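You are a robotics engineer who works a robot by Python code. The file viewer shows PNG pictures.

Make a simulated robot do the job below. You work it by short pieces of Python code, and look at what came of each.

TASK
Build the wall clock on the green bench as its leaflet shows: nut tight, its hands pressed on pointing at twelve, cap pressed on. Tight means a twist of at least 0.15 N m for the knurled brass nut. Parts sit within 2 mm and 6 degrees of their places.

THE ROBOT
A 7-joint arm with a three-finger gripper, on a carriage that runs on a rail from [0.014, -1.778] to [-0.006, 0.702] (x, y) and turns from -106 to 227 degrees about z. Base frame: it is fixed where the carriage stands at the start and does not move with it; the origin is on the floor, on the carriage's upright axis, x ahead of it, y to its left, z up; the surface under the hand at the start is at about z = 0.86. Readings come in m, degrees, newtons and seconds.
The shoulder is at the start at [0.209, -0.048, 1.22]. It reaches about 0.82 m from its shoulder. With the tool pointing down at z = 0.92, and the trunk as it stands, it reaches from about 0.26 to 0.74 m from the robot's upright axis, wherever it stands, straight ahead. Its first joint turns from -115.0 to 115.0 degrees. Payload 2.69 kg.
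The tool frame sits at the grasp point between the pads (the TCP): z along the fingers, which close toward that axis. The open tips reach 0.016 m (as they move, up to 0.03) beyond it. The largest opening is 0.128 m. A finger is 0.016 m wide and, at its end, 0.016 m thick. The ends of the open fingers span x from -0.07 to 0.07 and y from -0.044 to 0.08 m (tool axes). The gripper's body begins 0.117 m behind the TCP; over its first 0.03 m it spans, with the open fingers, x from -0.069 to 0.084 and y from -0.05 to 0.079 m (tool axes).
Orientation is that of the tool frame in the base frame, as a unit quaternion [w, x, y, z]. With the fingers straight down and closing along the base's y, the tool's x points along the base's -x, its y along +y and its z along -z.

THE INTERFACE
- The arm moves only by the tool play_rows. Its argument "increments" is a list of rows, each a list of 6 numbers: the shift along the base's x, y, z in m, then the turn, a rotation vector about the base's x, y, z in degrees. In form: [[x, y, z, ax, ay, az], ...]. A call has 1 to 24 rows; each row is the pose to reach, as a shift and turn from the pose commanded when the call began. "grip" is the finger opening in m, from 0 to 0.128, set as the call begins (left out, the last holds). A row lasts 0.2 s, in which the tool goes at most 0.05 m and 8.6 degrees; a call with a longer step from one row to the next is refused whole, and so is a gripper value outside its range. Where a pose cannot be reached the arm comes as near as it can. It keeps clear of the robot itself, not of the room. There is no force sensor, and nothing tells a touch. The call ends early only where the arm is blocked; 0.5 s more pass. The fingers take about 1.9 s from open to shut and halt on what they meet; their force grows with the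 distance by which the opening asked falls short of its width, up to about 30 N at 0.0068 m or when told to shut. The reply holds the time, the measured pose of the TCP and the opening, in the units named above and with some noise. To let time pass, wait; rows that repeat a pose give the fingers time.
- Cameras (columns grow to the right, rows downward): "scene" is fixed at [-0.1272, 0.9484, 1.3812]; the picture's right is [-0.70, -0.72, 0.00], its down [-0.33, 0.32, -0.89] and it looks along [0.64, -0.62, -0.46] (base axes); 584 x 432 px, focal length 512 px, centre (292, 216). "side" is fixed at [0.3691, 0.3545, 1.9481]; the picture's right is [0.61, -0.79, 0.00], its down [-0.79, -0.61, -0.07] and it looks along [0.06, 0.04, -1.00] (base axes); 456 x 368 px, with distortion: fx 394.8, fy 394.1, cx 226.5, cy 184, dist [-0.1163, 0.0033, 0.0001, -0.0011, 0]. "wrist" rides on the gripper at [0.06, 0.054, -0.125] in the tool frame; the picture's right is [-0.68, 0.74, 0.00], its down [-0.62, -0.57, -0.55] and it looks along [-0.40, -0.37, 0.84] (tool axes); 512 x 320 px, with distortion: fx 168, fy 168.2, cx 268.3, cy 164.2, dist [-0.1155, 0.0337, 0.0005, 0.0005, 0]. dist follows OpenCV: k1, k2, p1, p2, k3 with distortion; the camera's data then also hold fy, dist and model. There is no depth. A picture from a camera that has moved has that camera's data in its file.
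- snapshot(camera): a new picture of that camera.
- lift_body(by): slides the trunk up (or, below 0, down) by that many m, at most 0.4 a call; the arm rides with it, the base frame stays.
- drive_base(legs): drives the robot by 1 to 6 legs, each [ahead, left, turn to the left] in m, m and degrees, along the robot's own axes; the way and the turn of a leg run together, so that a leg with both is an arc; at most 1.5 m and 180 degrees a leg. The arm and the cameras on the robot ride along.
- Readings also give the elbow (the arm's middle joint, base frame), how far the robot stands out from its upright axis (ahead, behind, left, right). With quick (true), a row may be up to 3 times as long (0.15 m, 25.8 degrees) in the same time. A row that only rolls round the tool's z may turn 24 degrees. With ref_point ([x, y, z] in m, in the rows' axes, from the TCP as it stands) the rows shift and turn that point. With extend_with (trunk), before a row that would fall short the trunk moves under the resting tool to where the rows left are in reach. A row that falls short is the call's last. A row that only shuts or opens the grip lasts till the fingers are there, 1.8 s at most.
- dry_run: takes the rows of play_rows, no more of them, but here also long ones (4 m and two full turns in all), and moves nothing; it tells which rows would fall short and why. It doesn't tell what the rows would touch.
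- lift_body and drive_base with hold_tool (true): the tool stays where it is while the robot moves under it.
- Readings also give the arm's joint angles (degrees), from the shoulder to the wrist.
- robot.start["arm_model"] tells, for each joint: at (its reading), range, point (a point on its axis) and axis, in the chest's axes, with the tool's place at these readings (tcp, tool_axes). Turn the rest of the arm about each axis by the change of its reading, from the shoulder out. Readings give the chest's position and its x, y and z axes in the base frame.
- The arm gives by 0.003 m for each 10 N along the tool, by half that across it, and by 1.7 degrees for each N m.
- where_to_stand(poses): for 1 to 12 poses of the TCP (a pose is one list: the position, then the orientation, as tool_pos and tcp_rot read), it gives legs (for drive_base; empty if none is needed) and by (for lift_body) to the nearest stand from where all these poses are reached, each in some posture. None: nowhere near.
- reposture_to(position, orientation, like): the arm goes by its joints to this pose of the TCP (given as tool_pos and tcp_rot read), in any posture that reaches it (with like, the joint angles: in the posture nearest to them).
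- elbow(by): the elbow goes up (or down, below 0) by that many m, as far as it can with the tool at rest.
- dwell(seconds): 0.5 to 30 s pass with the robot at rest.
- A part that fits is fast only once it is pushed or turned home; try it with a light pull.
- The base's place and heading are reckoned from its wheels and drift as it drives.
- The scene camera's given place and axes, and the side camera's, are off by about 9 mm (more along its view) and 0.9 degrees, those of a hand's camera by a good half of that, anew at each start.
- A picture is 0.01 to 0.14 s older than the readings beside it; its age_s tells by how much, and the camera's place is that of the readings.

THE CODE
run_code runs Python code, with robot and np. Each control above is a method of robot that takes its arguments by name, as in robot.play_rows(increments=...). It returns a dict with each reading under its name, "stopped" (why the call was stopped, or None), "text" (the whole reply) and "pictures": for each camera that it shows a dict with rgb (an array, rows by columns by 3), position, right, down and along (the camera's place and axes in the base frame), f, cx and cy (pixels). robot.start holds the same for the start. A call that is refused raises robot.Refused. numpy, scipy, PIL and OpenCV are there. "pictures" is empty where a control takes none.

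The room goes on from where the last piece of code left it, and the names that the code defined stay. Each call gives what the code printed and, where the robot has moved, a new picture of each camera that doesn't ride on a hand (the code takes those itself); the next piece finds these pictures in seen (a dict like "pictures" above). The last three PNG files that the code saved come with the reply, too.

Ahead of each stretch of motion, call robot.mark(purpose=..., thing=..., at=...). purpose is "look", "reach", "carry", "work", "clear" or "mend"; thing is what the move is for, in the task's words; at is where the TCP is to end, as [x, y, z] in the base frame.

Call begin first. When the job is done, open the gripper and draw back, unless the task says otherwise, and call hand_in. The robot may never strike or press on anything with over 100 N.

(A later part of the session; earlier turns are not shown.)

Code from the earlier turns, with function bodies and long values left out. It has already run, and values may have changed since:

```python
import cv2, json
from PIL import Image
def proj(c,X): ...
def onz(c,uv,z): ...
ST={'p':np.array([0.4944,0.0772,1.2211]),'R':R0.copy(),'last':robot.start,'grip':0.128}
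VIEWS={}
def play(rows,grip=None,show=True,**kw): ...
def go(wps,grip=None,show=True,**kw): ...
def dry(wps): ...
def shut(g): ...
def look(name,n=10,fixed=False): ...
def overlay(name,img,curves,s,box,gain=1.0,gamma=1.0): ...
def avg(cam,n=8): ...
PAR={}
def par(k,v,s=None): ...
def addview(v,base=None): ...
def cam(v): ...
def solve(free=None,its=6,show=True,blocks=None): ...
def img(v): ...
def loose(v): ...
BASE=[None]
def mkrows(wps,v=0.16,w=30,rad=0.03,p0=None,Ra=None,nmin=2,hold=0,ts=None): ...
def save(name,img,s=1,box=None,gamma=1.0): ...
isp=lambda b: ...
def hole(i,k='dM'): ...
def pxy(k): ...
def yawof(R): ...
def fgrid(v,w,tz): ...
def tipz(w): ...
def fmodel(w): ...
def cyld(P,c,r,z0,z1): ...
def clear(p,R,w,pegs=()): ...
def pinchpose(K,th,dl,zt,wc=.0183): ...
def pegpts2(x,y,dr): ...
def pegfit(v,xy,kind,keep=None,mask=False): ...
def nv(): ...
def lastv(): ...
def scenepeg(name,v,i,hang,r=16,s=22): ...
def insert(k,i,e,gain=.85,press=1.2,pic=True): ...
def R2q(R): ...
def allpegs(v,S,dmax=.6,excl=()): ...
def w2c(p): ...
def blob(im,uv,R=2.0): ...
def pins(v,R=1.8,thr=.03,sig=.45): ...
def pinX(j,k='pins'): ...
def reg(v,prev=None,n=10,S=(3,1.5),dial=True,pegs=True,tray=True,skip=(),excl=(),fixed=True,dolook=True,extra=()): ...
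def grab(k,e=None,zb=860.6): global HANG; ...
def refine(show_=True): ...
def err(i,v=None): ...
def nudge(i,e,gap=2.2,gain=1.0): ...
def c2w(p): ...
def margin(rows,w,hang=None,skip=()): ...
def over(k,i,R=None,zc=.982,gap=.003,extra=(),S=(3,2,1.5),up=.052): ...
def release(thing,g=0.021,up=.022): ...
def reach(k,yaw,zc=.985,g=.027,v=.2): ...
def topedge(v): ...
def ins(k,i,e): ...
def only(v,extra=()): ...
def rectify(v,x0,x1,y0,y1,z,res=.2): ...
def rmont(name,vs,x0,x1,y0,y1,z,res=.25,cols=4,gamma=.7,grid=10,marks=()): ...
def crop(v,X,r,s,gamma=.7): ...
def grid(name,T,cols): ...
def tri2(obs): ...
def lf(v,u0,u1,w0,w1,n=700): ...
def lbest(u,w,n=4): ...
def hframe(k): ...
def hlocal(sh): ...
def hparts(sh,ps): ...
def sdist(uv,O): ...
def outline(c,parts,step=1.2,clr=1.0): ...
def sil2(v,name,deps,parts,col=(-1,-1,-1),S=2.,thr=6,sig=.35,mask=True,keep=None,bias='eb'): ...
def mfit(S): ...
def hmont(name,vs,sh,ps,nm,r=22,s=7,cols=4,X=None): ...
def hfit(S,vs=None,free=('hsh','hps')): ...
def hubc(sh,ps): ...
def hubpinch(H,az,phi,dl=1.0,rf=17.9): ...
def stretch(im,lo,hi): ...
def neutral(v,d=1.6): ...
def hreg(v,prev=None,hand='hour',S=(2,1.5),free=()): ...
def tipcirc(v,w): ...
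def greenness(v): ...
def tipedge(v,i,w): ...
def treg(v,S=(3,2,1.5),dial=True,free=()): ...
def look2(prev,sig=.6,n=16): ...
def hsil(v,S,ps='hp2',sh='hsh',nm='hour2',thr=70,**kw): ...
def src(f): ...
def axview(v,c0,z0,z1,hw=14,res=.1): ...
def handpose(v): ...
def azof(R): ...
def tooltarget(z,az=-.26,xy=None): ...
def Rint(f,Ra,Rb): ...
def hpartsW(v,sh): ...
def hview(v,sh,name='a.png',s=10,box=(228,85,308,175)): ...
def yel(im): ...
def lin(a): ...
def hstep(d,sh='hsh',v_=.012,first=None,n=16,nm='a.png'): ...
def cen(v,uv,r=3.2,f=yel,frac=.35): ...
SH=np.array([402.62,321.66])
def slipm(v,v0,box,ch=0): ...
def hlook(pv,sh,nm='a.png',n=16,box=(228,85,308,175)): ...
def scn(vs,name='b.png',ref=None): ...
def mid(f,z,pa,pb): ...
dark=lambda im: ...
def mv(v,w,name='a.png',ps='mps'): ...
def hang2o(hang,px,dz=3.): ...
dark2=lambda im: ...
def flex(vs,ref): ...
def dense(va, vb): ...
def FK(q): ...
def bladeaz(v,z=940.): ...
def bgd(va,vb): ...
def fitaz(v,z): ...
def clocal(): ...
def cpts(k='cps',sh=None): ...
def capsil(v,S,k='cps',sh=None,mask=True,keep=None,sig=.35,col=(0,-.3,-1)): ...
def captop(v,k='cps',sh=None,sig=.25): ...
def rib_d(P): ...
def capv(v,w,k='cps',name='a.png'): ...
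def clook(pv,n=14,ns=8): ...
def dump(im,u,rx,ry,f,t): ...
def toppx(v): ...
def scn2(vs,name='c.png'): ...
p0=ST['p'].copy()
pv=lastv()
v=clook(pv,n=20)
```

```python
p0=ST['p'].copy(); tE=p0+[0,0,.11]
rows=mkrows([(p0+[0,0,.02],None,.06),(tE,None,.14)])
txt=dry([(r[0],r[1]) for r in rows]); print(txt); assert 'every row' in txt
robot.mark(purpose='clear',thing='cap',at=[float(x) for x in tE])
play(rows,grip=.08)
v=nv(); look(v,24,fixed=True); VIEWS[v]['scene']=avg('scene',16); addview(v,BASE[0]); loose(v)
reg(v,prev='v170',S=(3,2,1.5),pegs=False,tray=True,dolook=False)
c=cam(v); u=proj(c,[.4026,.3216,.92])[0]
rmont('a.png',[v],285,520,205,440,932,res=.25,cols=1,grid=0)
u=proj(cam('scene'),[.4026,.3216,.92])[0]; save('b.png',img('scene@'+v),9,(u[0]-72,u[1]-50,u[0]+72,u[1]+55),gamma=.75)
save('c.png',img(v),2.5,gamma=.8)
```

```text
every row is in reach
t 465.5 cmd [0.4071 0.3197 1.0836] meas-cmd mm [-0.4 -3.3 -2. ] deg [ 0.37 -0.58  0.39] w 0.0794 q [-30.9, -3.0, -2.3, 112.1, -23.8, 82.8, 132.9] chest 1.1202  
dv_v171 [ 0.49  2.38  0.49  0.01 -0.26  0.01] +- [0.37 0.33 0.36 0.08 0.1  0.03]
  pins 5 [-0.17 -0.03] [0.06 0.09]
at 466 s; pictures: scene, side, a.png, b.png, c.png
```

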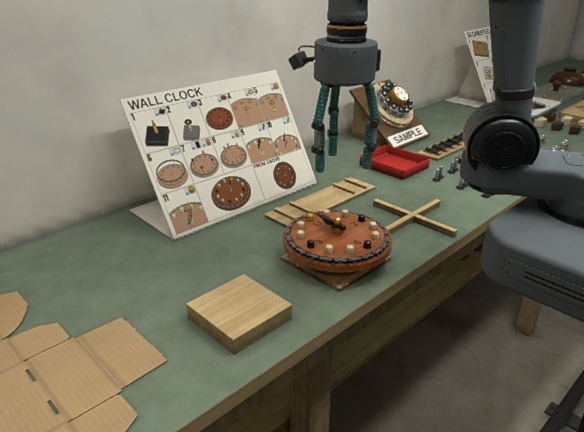

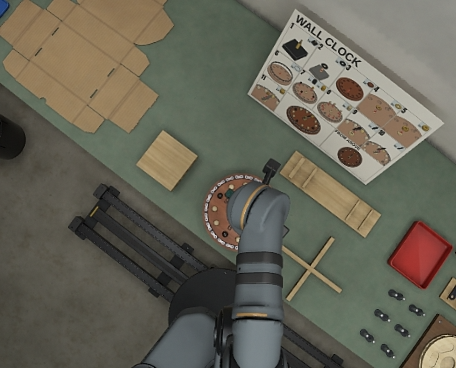

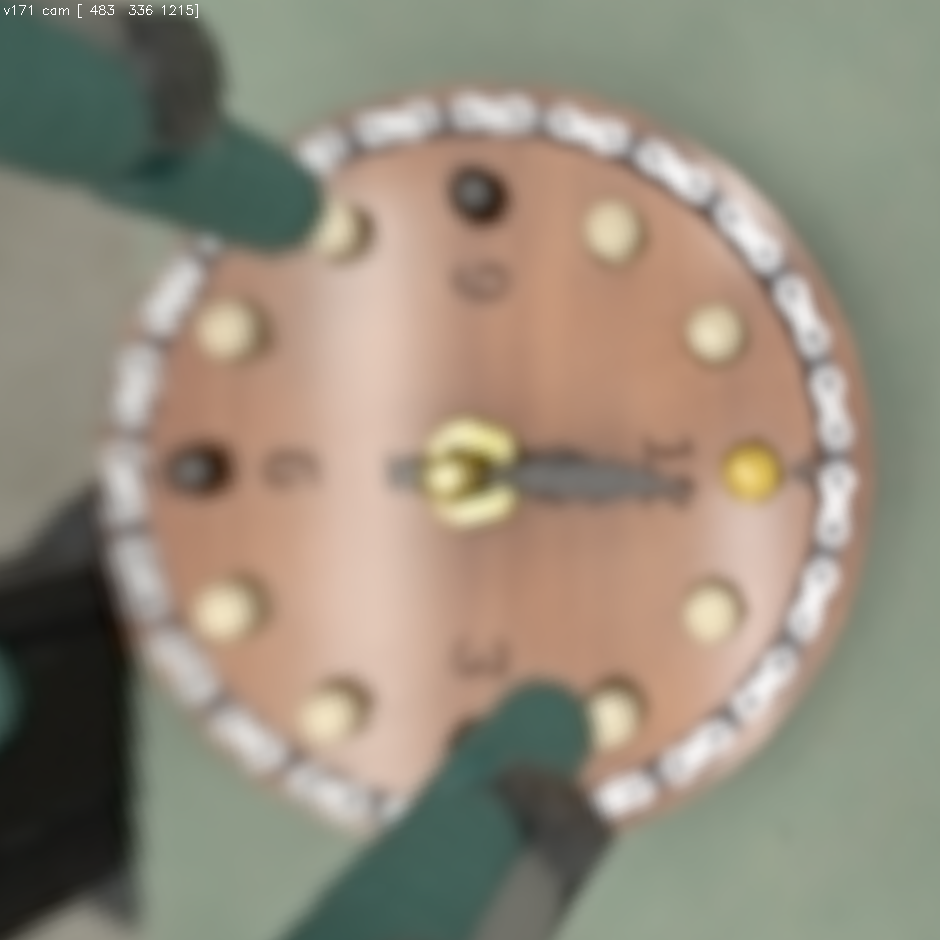

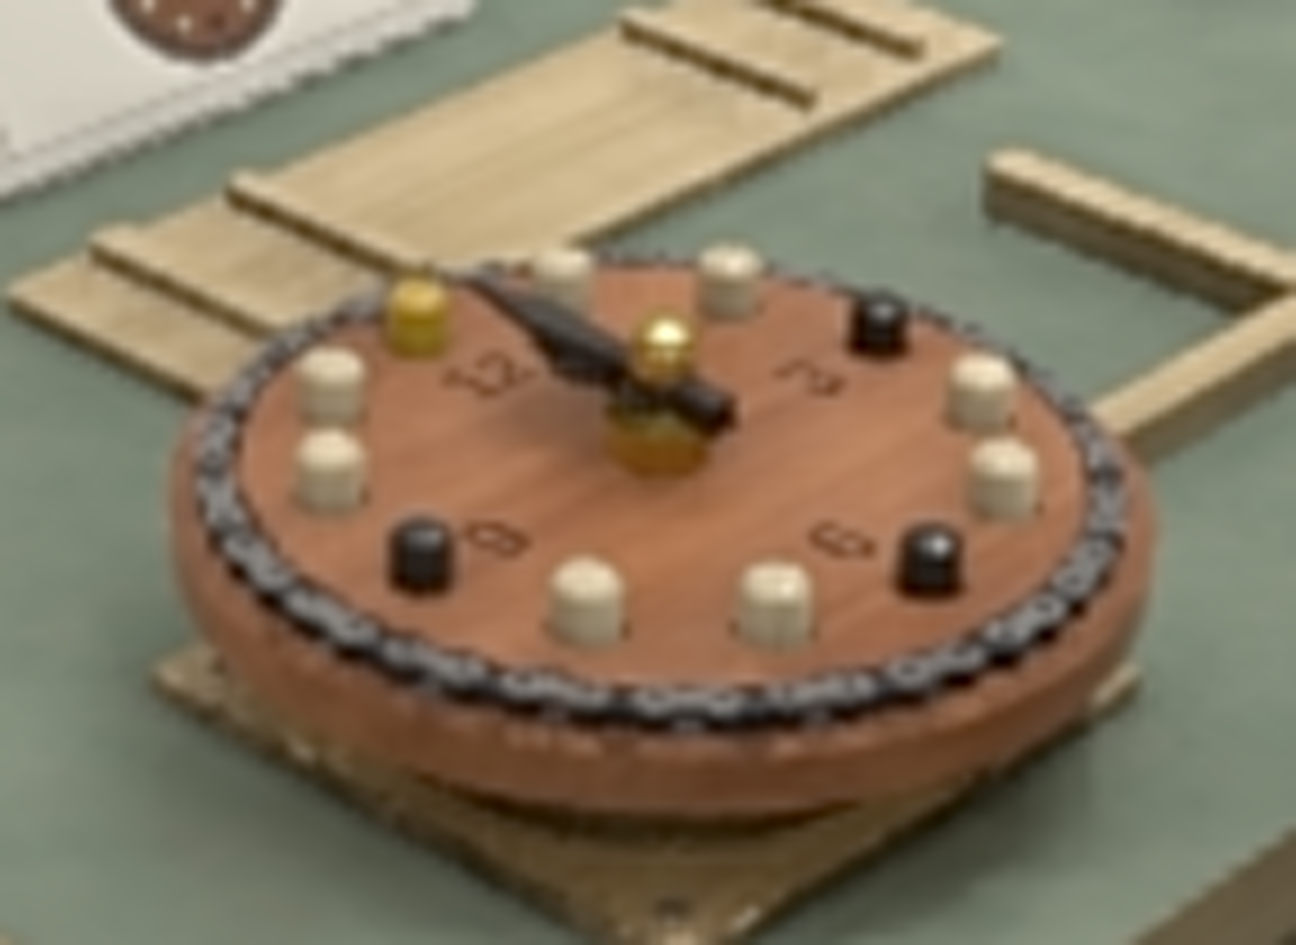

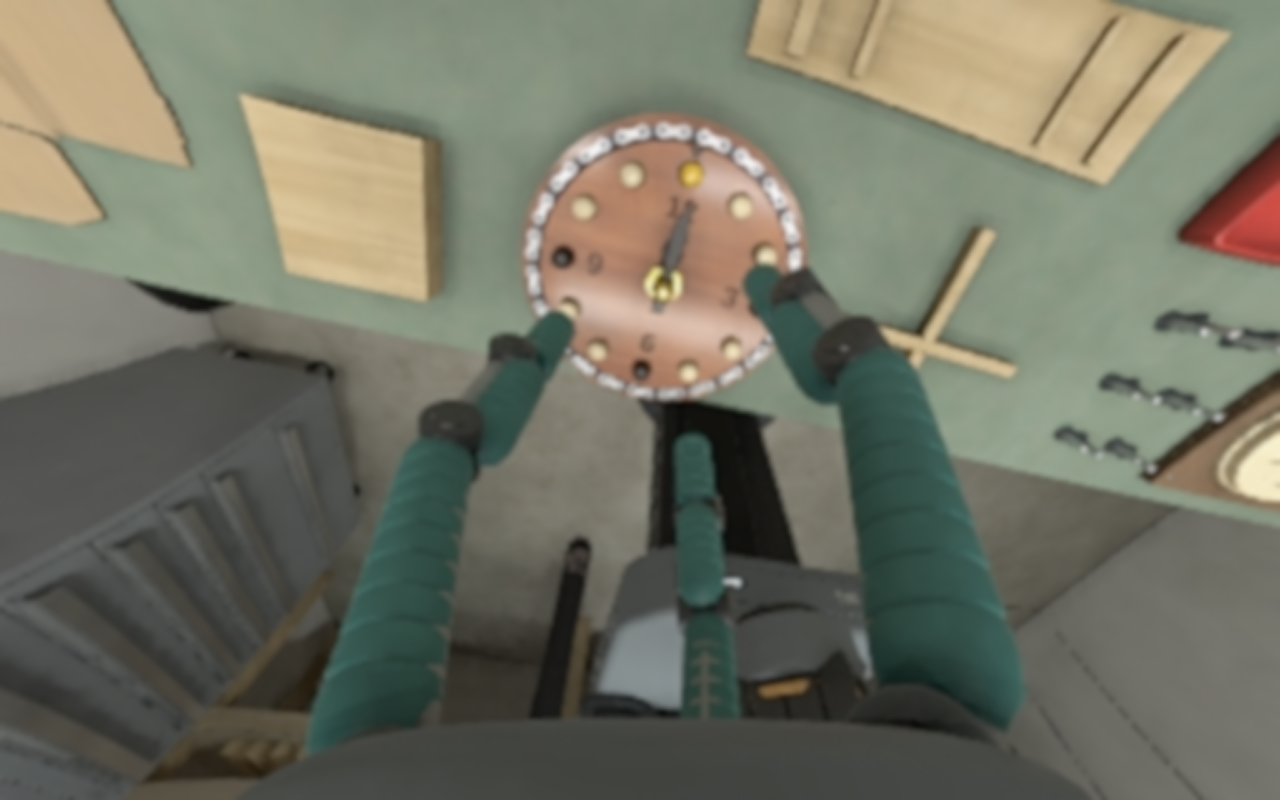

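```python
v=lastv()
T=[]
for k in ('scene','side'):
    a=np.asarray(robot.start['pictures'][k]['rgb'],np.float32); b=np.asarray(img(k+'@'+v),np.float32)
    d=np.clip(128+2*(b*a.mean()/b.mean()-a),0,255); row=np.hstack([a,b,d]); T.append(cv2.resize(row,(1752,int(row.shape[0]*1752/row.shape[1]))))
save('a.png',np.vstack(T))
# angle of the minute blade against the line from the 6 peg to the 12 peg, in the last close picture with the fingers open
w_='v170'; par('mpD',[SH[0],SH[1],937.5,-2,0,0],[.2,.2,.1,4,.1,.1])
for S in (3,2,1.5):
    sil2(w_,'minD',['msh','mpD'],lambda:hparts('msh','mpD'),col=(-1,-.5,-.2),S=S,thr=6,sig=.3,mask=True,keep=lambda P,n:(P[:,1]>92)&(P[:,1]<108))
    solve(free=['mpD'],blocks=lambda k:k==('e',w_,'minD'),show=False)
print('minute vs dial',round(PAR['mpD'][3]-PAR['dM'][5],1),'hour vs dial (seen before it was covered)',round(.3-PAR['dM'][5],1))
c=cam(w_); overlay('b.png',img(w_),[outline(c,hparts('msh','mpD'),1.5,0)[0],outline(c,hparts('hsh','hpD'),1.5,0)[0],proj(c,np.linspace(np.r_[SH,932],hole(0)*[1,1,0]+[0,0,932],30)*1e-3)],8,(228,50,318,168),gamma=.7)
L_=[lf(w_,0,1,0,1,800) for w_ in ('v1','v0') if w_ in VIEWS]; Image.fromarray(np.hstack(L_)).save('c.png')
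```

```text
minute vs dial -2.0 hour vs dial (seen before it was covered) 0.6
at 466 s; pictures: a.png, b.png, c.png
```

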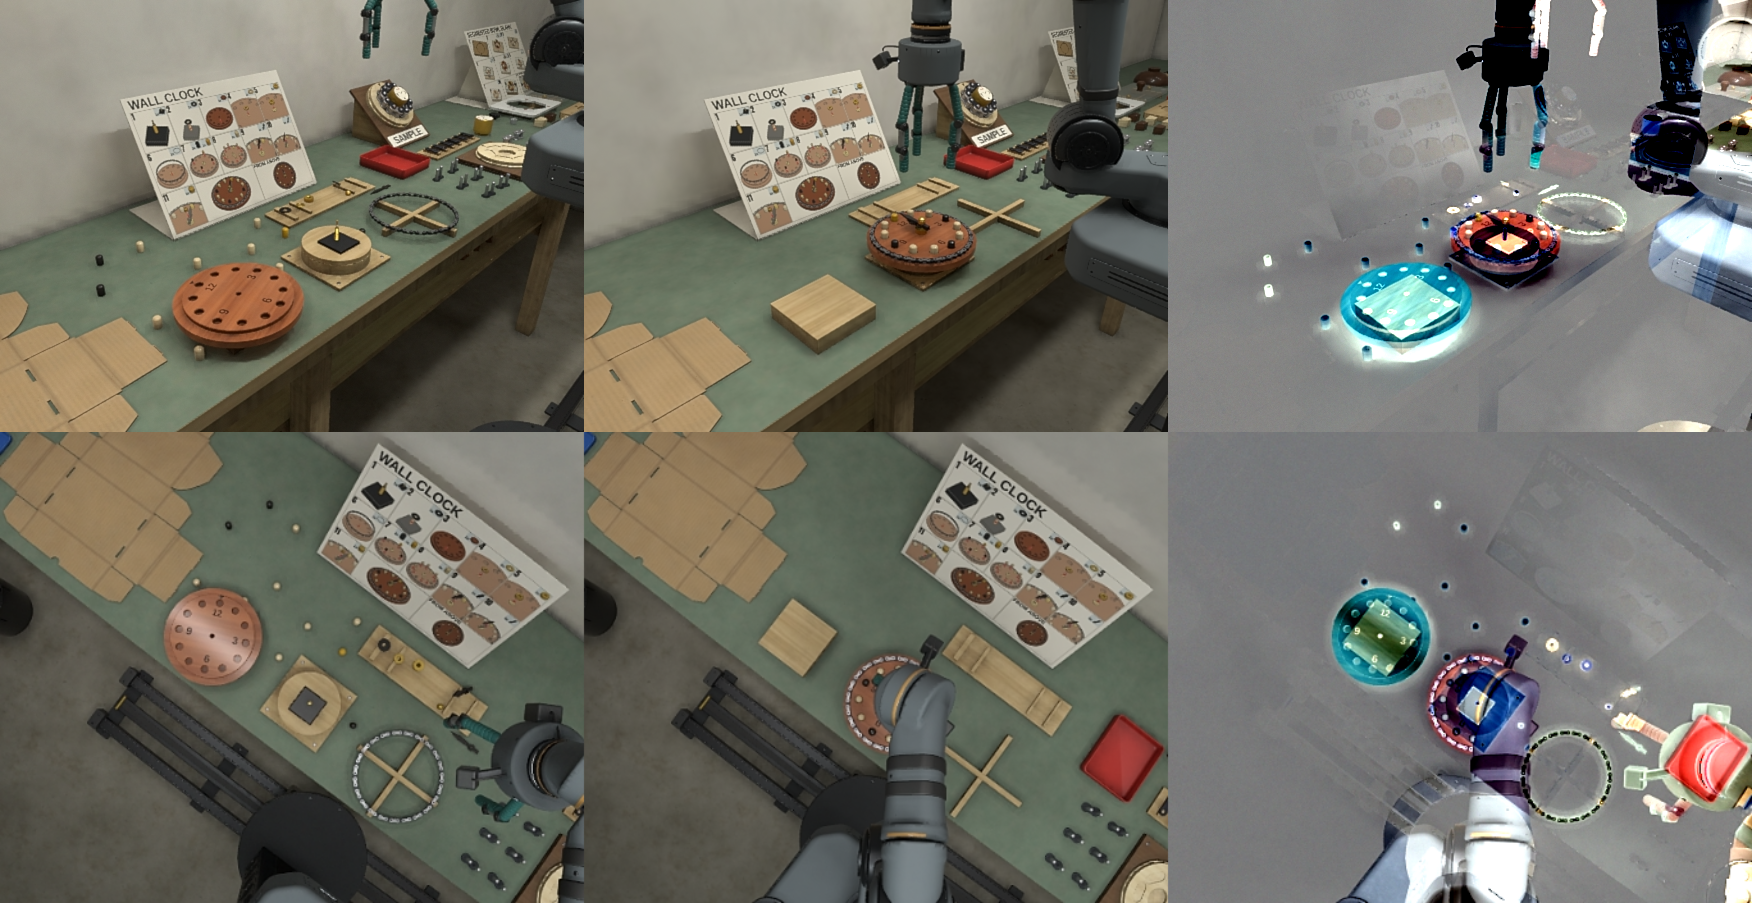

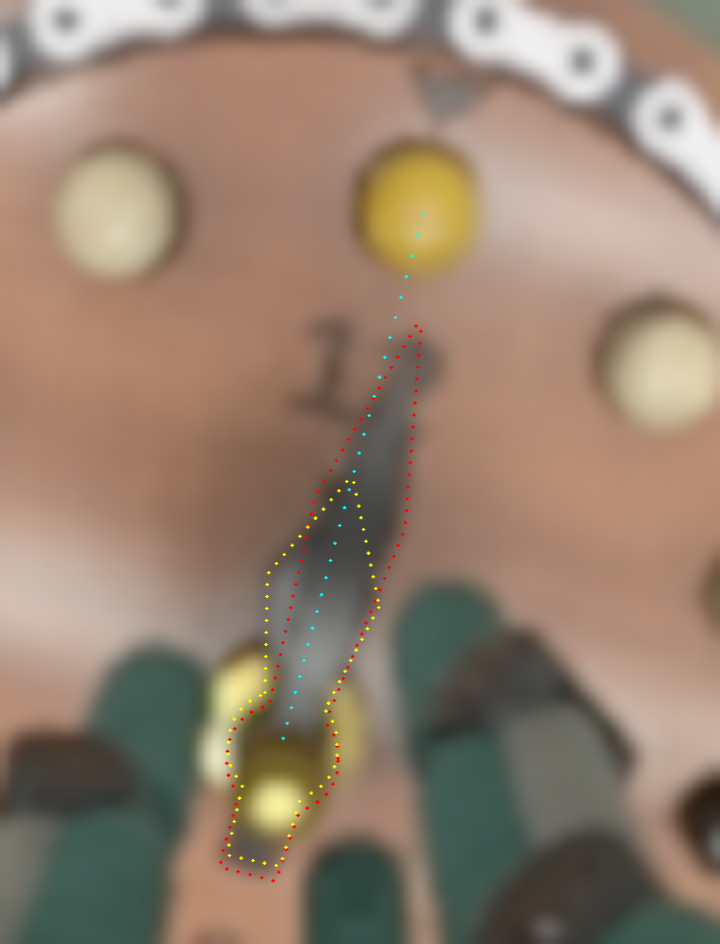

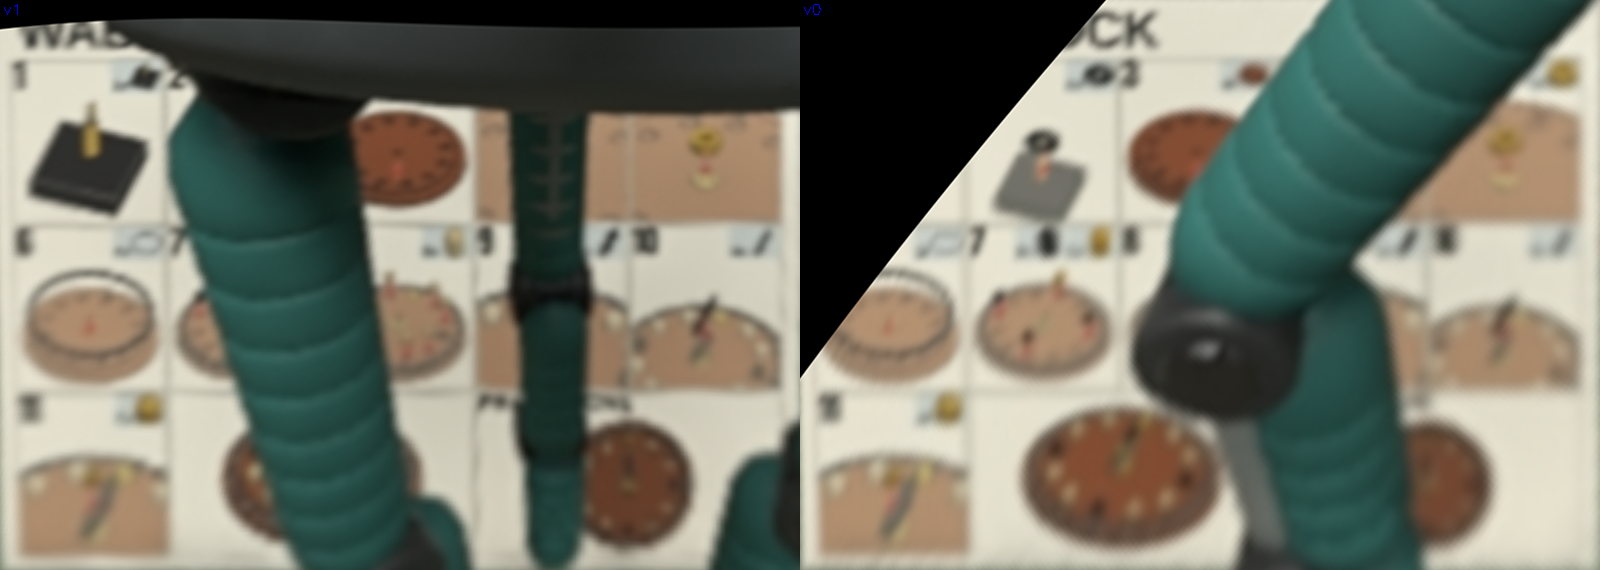

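Request:
hand_in()

```text
Handed in.
```

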